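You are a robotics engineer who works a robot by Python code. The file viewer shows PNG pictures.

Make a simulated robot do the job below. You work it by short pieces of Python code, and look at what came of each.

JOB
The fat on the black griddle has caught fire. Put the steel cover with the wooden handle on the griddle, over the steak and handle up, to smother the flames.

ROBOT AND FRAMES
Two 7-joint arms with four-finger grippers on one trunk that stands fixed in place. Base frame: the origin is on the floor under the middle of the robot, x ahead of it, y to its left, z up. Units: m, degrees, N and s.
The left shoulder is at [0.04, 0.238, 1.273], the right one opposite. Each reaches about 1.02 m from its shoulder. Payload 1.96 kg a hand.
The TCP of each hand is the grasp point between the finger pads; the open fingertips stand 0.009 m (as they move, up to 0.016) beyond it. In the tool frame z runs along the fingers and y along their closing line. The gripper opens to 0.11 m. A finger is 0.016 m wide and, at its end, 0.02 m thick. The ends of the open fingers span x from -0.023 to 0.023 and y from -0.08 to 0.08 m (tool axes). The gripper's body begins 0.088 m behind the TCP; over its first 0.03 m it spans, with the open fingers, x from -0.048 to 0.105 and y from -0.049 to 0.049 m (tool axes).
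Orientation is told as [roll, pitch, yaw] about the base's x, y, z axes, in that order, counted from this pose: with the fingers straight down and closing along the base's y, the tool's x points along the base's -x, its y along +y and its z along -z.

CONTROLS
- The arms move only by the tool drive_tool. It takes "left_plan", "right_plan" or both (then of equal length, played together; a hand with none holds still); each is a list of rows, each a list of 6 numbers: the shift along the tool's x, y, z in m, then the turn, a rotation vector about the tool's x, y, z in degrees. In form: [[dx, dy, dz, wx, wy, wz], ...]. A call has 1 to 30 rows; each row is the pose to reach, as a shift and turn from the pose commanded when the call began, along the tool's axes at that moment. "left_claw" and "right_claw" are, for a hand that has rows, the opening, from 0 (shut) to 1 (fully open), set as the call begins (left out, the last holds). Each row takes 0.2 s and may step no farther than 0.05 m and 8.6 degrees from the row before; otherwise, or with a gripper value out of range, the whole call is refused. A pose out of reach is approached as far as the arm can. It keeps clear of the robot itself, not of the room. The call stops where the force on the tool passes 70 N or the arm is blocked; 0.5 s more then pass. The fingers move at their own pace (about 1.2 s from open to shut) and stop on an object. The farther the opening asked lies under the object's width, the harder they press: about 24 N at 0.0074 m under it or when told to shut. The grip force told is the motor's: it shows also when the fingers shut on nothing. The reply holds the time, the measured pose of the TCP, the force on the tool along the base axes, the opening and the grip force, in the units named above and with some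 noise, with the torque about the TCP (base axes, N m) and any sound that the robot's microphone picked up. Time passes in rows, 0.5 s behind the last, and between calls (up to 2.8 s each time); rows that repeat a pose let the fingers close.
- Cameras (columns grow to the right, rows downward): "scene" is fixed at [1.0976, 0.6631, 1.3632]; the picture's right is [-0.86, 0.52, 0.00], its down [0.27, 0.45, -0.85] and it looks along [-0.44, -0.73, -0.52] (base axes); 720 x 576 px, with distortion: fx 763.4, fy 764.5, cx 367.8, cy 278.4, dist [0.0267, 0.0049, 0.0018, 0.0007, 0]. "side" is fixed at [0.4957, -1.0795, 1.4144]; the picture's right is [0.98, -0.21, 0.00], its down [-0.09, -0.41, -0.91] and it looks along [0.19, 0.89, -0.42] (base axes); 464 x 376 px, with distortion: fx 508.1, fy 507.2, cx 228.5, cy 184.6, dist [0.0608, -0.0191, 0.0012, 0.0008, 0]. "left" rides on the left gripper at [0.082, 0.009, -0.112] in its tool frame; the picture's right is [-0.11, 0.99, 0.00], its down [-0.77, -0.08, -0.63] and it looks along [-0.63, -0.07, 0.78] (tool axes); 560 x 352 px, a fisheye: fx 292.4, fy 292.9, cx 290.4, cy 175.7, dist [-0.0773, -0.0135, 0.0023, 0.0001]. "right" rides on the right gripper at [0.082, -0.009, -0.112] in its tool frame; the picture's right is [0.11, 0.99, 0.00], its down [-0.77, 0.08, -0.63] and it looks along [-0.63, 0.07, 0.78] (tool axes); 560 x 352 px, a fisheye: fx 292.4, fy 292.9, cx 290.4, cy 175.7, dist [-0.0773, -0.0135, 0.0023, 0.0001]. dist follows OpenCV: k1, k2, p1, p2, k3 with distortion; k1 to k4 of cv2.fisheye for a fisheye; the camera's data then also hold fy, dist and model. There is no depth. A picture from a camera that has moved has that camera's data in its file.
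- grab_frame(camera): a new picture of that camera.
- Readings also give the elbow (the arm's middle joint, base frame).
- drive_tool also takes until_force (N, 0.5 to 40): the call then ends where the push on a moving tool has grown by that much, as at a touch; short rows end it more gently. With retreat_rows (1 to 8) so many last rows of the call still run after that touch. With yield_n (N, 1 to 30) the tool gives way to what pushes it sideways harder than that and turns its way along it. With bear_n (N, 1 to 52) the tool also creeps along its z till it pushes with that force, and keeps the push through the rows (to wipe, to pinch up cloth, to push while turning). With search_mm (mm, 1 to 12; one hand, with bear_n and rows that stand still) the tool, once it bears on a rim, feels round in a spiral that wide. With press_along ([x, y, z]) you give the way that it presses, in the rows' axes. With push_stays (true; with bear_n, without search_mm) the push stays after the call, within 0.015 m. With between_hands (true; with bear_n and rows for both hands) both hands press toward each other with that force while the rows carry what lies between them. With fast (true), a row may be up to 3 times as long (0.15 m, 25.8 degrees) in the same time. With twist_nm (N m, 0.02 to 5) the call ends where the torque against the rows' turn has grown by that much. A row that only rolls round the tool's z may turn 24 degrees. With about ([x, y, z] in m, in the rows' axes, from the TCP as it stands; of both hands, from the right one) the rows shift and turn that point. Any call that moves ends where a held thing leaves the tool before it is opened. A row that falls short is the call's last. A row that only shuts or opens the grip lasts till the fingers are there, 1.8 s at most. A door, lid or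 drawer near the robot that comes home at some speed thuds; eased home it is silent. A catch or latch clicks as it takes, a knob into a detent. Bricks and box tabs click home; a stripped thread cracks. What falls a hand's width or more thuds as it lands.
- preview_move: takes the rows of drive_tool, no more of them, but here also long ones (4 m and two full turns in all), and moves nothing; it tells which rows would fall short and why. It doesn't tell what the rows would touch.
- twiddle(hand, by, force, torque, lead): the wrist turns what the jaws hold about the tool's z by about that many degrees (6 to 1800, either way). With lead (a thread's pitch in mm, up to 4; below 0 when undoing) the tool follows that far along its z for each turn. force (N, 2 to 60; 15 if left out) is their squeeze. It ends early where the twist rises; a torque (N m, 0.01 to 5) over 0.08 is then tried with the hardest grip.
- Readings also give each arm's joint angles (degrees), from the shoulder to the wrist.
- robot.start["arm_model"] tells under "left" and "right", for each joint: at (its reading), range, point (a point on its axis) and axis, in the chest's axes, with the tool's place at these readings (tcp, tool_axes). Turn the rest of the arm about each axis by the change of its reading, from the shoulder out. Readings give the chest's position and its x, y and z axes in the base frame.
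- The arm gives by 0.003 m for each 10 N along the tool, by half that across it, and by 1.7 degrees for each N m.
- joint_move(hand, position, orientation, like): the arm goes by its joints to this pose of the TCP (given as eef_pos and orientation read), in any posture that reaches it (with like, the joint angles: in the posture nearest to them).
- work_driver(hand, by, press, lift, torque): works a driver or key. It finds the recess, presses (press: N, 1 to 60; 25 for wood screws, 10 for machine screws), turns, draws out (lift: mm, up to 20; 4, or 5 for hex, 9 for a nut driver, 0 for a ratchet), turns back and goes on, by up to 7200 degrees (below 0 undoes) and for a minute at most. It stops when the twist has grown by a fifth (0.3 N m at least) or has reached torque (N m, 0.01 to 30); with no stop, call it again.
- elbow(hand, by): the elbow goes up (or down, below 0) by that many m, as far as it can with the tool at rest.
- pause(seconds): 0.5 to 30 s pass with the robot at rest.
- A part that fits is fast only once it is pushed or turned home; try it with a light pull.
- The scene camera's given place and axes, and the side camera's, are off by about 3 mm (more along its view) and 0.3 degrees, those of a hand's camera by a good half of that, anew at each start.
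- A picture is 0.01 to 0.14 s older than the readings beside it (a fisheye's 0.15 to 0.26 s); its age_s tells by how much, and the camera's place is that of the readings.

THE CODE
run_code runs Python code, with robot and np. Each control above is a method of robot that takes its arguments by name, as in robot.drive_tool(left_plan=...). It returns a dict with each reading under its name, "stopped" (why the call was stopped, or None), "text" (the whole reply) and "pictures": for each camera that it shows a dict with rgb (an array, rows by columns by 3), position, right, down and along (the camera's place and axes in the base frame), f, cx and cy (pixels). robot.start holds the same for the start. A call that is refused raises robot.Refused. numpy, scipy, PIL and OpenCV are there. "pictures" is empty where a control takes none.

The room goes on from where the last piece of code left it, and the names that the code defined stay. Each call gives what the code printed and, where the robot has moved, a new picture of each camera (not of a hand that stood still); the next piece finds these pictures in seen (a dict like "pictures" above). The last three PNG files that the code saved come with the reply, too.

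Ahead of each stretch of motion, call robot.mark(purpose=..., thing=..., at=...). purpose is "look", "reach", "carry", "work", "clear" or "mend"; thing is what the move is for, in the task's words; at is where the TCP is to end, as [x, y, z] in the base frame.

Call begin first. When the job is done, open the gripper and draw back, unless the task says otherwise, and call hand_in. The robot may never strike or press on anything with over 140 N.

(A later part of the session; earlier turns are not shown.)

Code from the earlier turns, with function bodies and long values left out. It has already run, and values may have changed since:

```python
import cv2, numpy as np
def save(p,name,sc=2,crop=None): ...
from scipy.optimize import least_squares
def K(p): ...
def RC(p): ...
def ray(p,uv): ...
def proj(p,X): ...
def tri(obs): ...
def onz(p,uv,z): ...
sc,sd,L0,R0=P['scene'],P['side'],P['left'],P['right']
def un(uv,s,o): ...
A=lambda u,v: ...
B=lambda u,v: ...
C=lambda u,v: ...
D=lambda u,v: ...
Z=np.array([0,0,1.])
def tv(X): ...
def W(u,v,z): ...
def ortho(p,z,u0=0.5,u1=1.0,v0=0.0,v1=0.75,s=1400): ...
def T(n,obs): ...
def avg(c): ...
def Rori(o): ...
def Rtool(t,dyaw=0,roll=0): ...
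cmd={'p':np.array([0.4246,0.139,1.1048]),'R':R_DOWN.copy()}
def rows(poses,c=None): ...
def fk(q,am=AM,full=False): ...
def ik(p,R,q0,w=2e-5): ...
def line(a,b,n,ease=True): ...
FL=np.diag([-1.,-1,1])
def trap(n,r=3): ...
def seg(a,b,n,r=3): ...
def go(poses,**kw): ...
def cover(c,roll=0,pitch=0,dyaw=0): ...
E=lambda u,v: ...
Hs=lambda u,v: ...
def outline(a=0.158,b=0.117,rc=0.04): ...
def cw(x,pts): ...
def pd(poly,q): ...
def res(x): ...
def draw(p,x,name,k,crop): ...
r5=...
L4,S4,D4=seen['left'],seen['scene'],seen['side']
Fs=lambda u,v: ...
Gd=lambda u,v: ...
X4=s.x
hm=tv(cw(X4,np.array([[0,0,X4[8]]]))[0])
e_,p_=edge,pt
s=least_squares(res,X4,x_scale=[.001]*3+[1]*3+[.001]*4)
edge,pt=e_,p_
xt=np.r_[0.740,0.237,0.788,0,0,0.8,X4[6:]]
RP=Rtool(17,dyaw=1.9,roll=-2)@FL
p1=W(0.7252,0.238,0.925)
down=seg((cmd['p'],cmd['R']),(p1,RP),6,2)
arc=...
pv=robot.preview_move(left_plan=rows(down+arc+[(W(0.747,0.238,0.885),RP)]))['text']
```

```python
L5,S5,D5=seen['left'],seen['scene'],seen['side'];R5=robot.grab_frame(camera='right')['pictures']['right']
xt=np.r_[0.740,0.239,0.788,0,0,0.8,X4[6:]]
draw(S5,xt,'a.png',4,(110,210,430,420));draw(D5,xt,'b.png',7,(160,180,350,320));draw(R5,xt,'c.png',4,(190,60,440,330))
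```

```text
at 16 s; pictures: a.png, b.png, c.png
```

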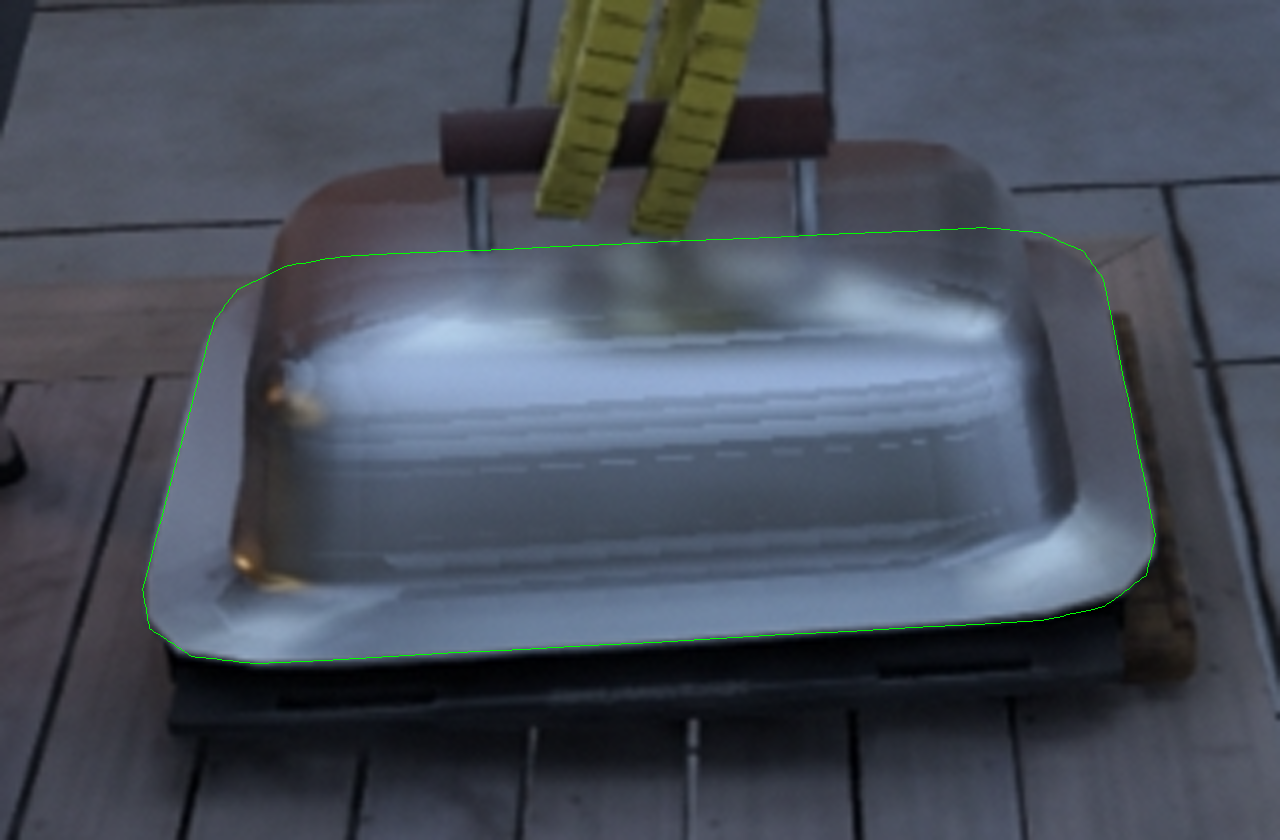

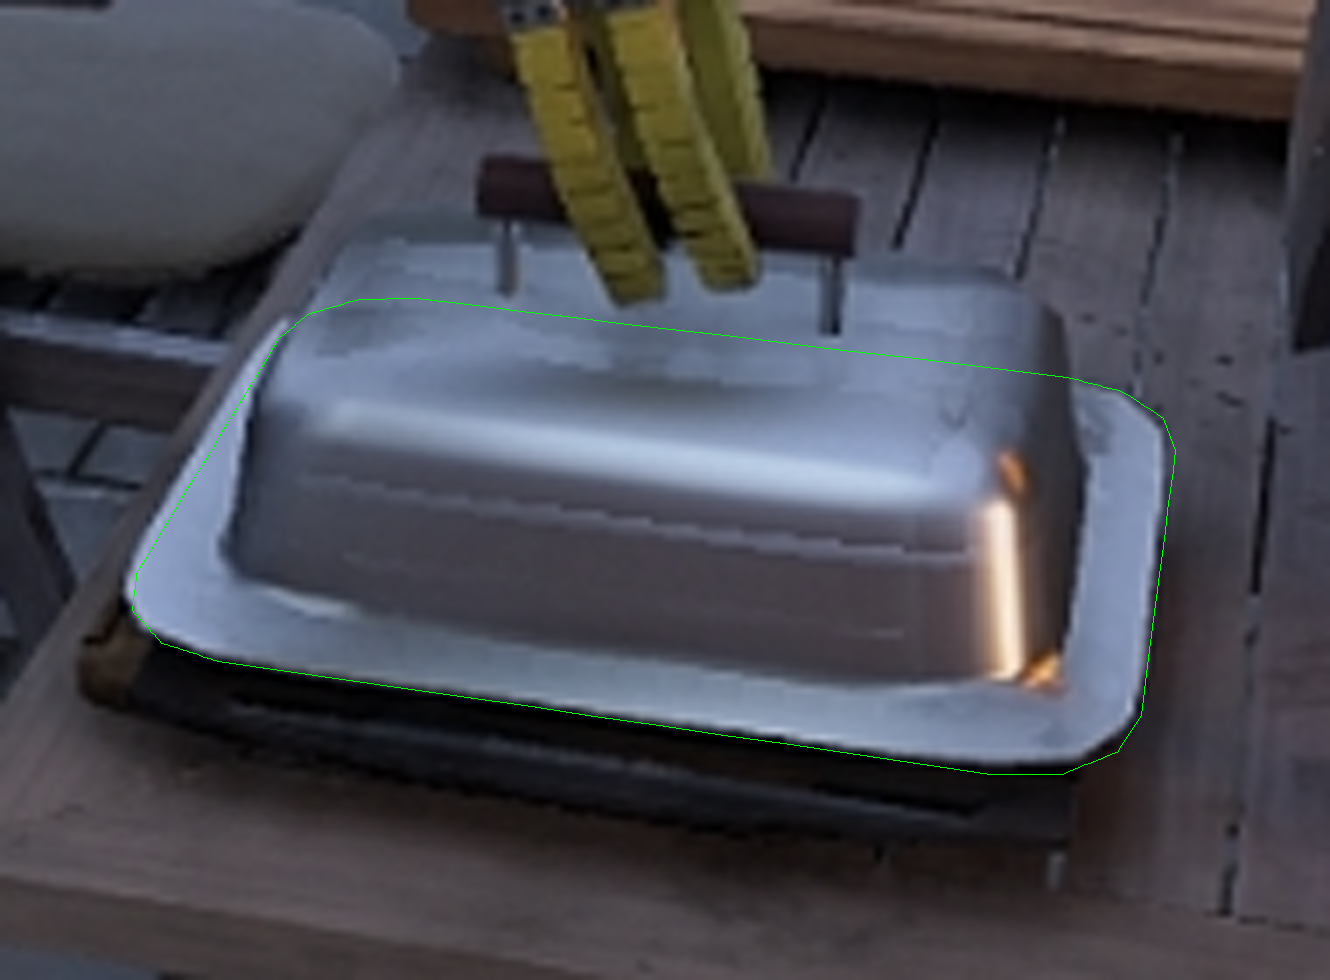

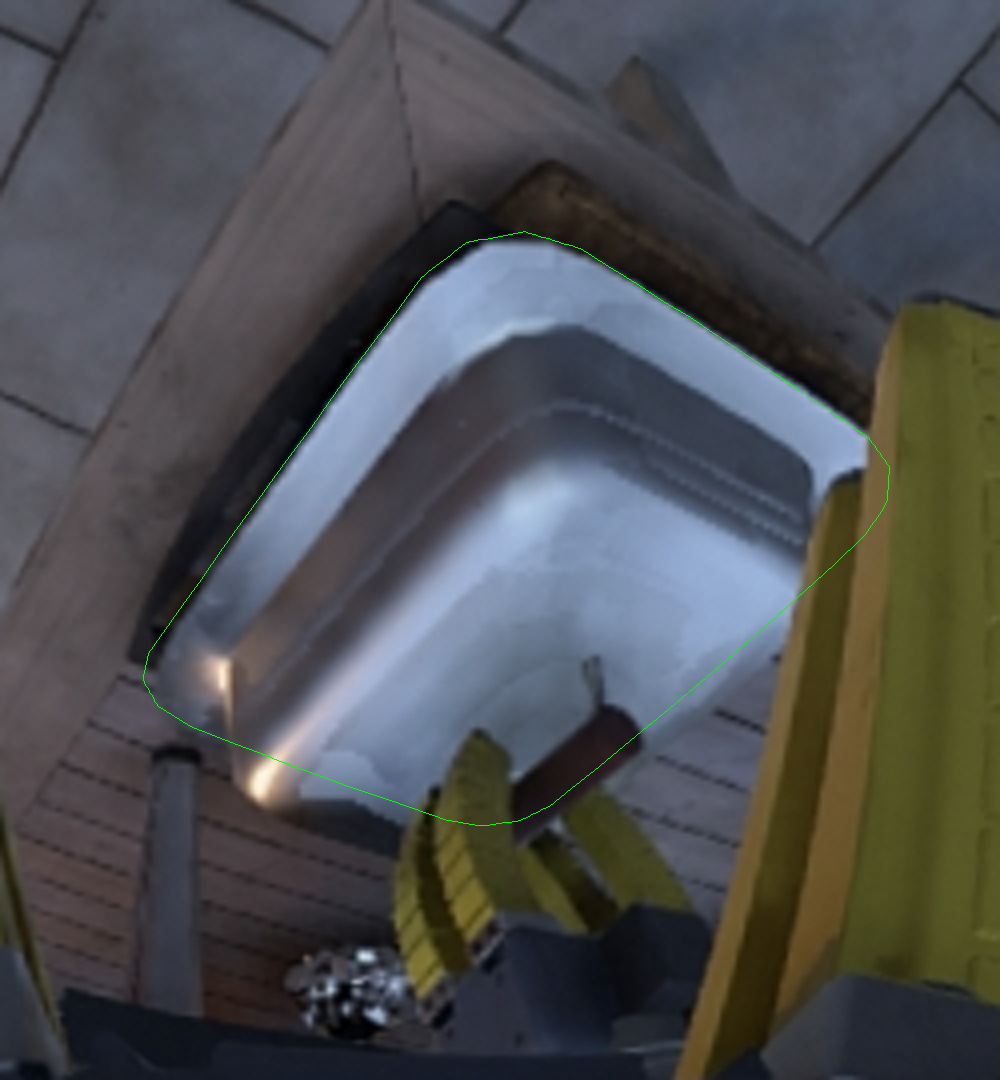

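```python
p0=cmd['p']-0.002*Z
pe=W(0.60,0.35,1.08);pm=p0-0.17*RP[:,2]
back=[((1-t)**2*p0+2*t*(1-t)*pm+t*t*pe,RP) for t in trap(11,3)]
pv=robot.preview_move(left_plan=rows([(p0,RP)]+back))['text'];print(pv)
if 'every row' in pv:
    robot.mark(purpose='clear',thing='steel cover',at=list(map(float,pe)))
    r7=go([(p0,RP)]*4+back,left_claw=1.0)
```

```text
every row is in reach
t: 19.9
left_eef_pos: [0.695, 0.0406, 1.0799]
left_orientation: [2.1, 17.2, 155.6]
left_ft_force: [-0.4, -0.2, 1.3]
left_torque: [-0.02, 0.02, 0.02]
left_width: 0.11
left_gripper_force: 0.0
left_joint angles: [85.5, 21.2, -78.9, 86.8, -135.9, 102.2, 7.9]
left_elbow: [0.4599, 0.3696, 1.2467]
right_eef_pos: [0.4898, -0.1971, 1.0317]
right_orientation: [0.0, 0.0, 0.1]
right_ft_force: [-0.7, -0.4, -0.4]
right_torque: [-0.03, 0.01, -0.03]
right_width: 0.1101
right_gripper_force: 0.0
right_joint angles: [85.2, 44.3, -85.8, 121.2, -129.6, 113.0, -140.3]
right_elbow: [0.3813, -0.5229, 1.246]
left joints allow a turn about the tool's z of: [190.0, -180.0]
chest position: [-0.0005, 0.0004, 1.2724]
chest axes: [[1.0, 0.0, 0.0], [0.0, 1.0, 0.0], [0.0, 0.0, 1.0]]
tv [0.6008 0.3517 1.0799] cmd [0.6  0.35 1.08] rot err [-0.09 -0.19  0.09]
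at 20 s; pictures: scene, left, side
```

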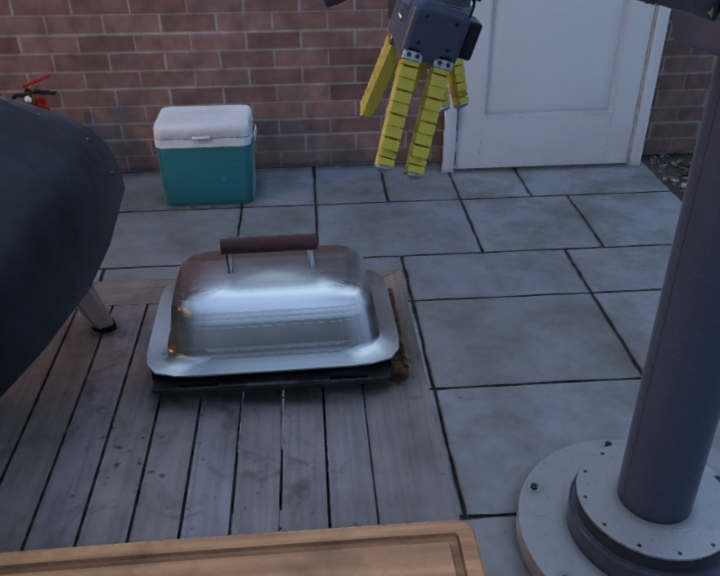

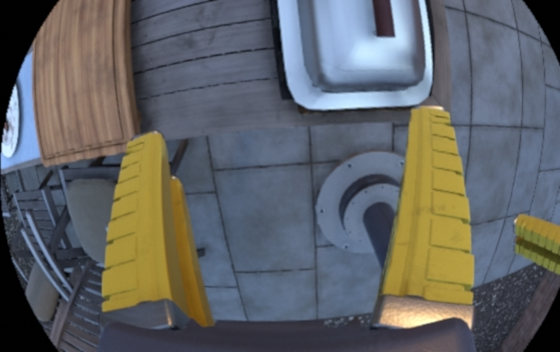

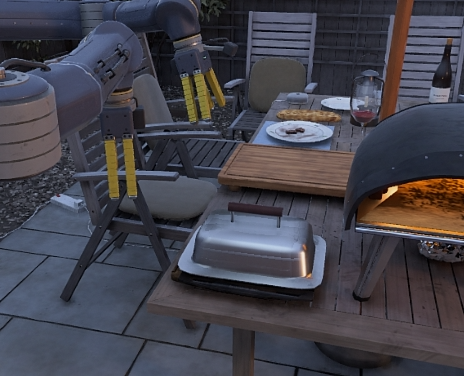

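```python
r=robot.pause(seconds=3)
S6=robot.grab_frame(camera='scene')['pictures']['scene'];D6=robot.grab_frame(camera='side')['pictures']['side']
draw(S6,xt,'a.png',4,(110,210,430,420));draw(D6,xt,'b.png',7,(160,180,350,320))
```

```text
at 23 s; pictures: scene, side, a.png, b.png
```

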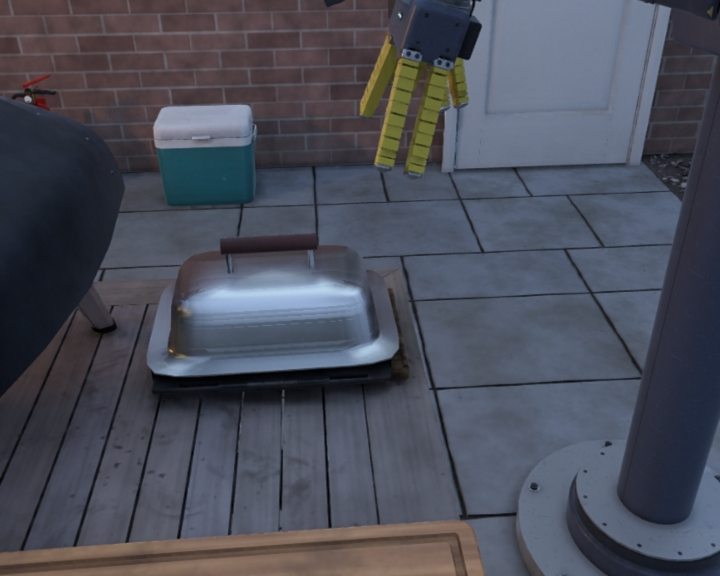

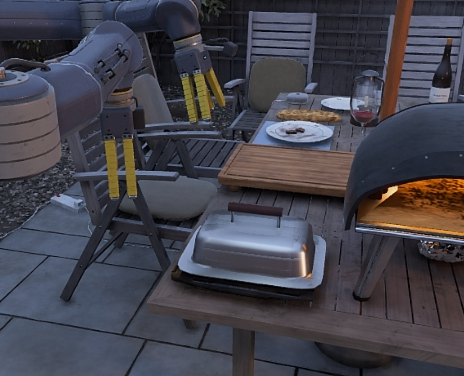

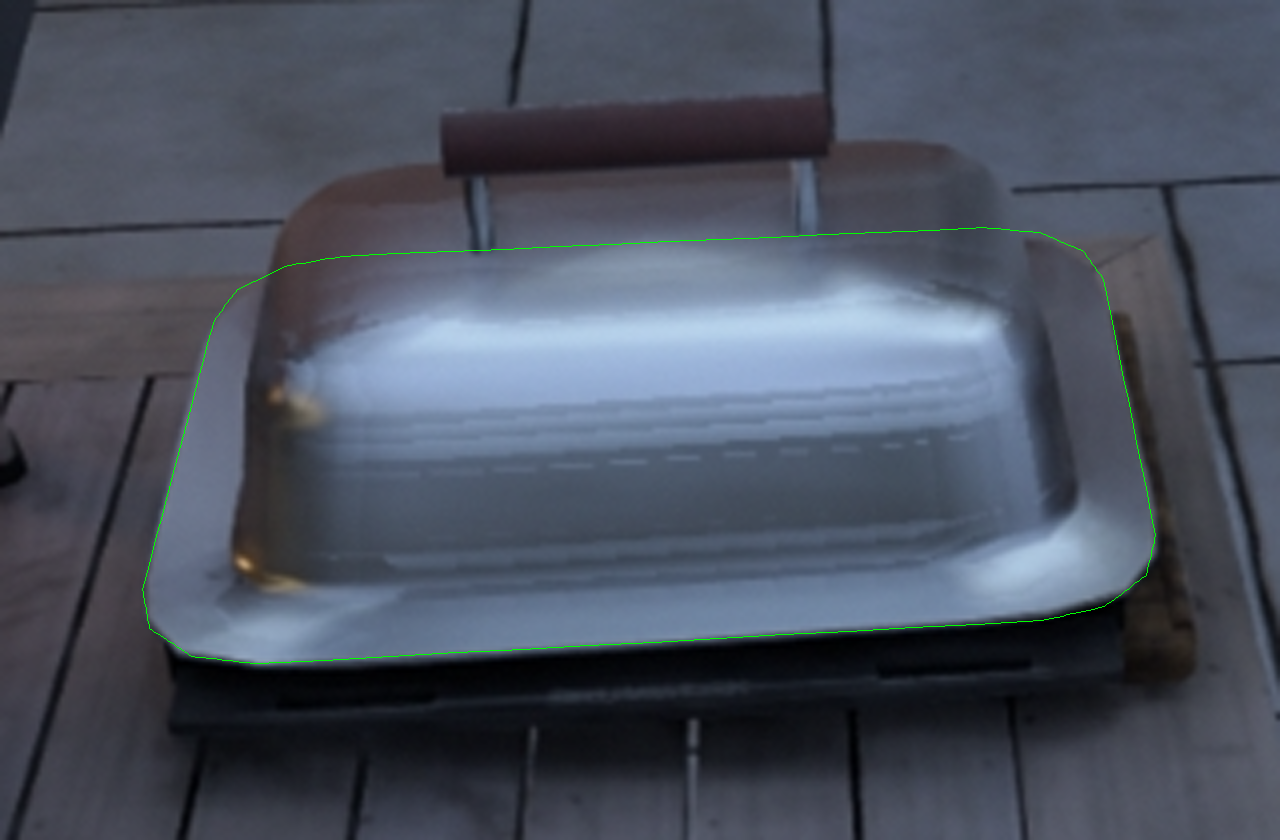

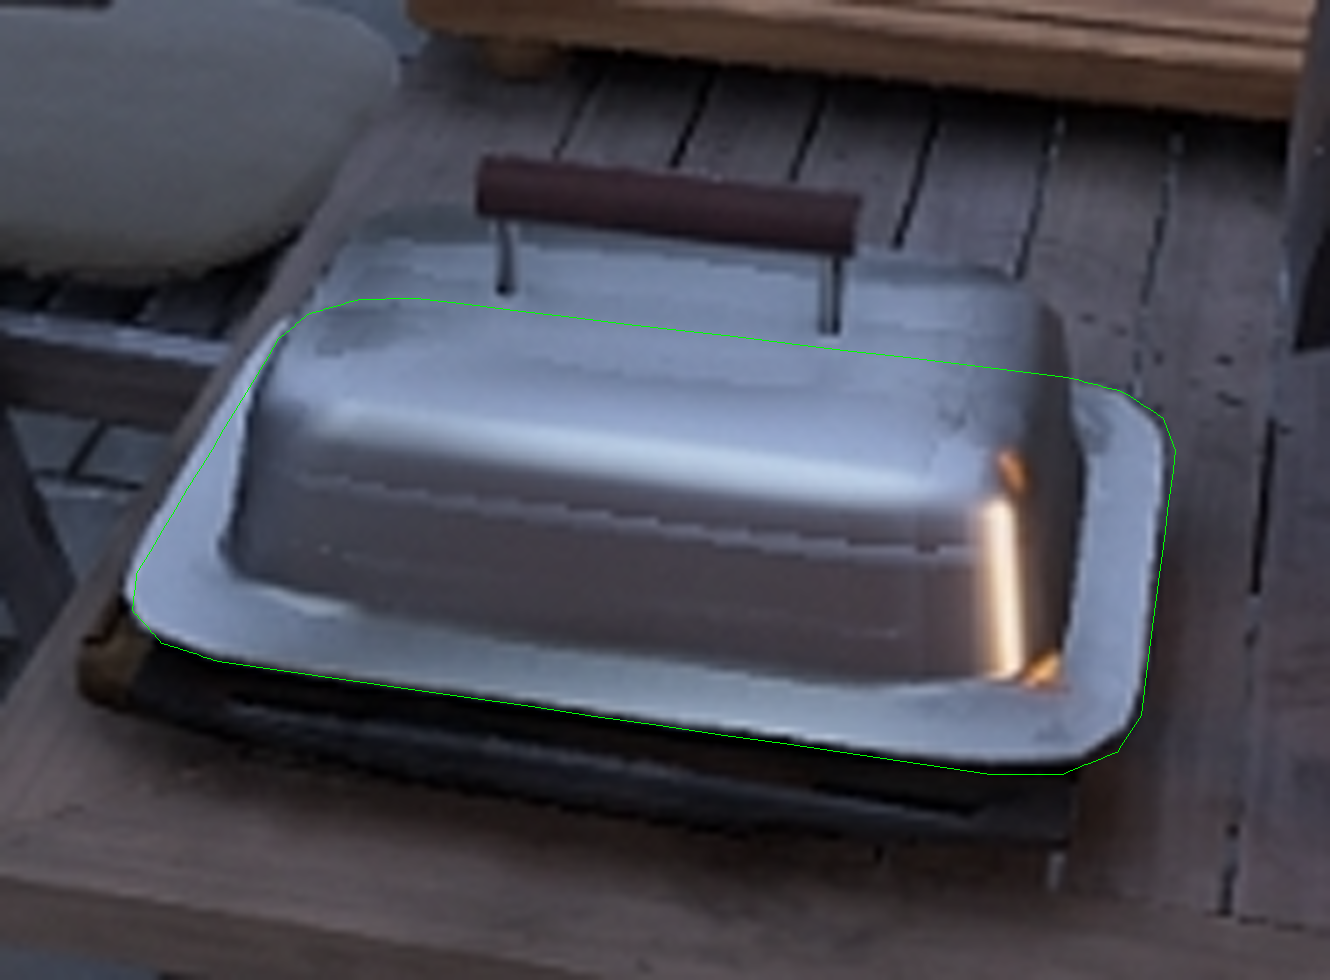

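Request:
hand_in()

```text
Handed in.
```

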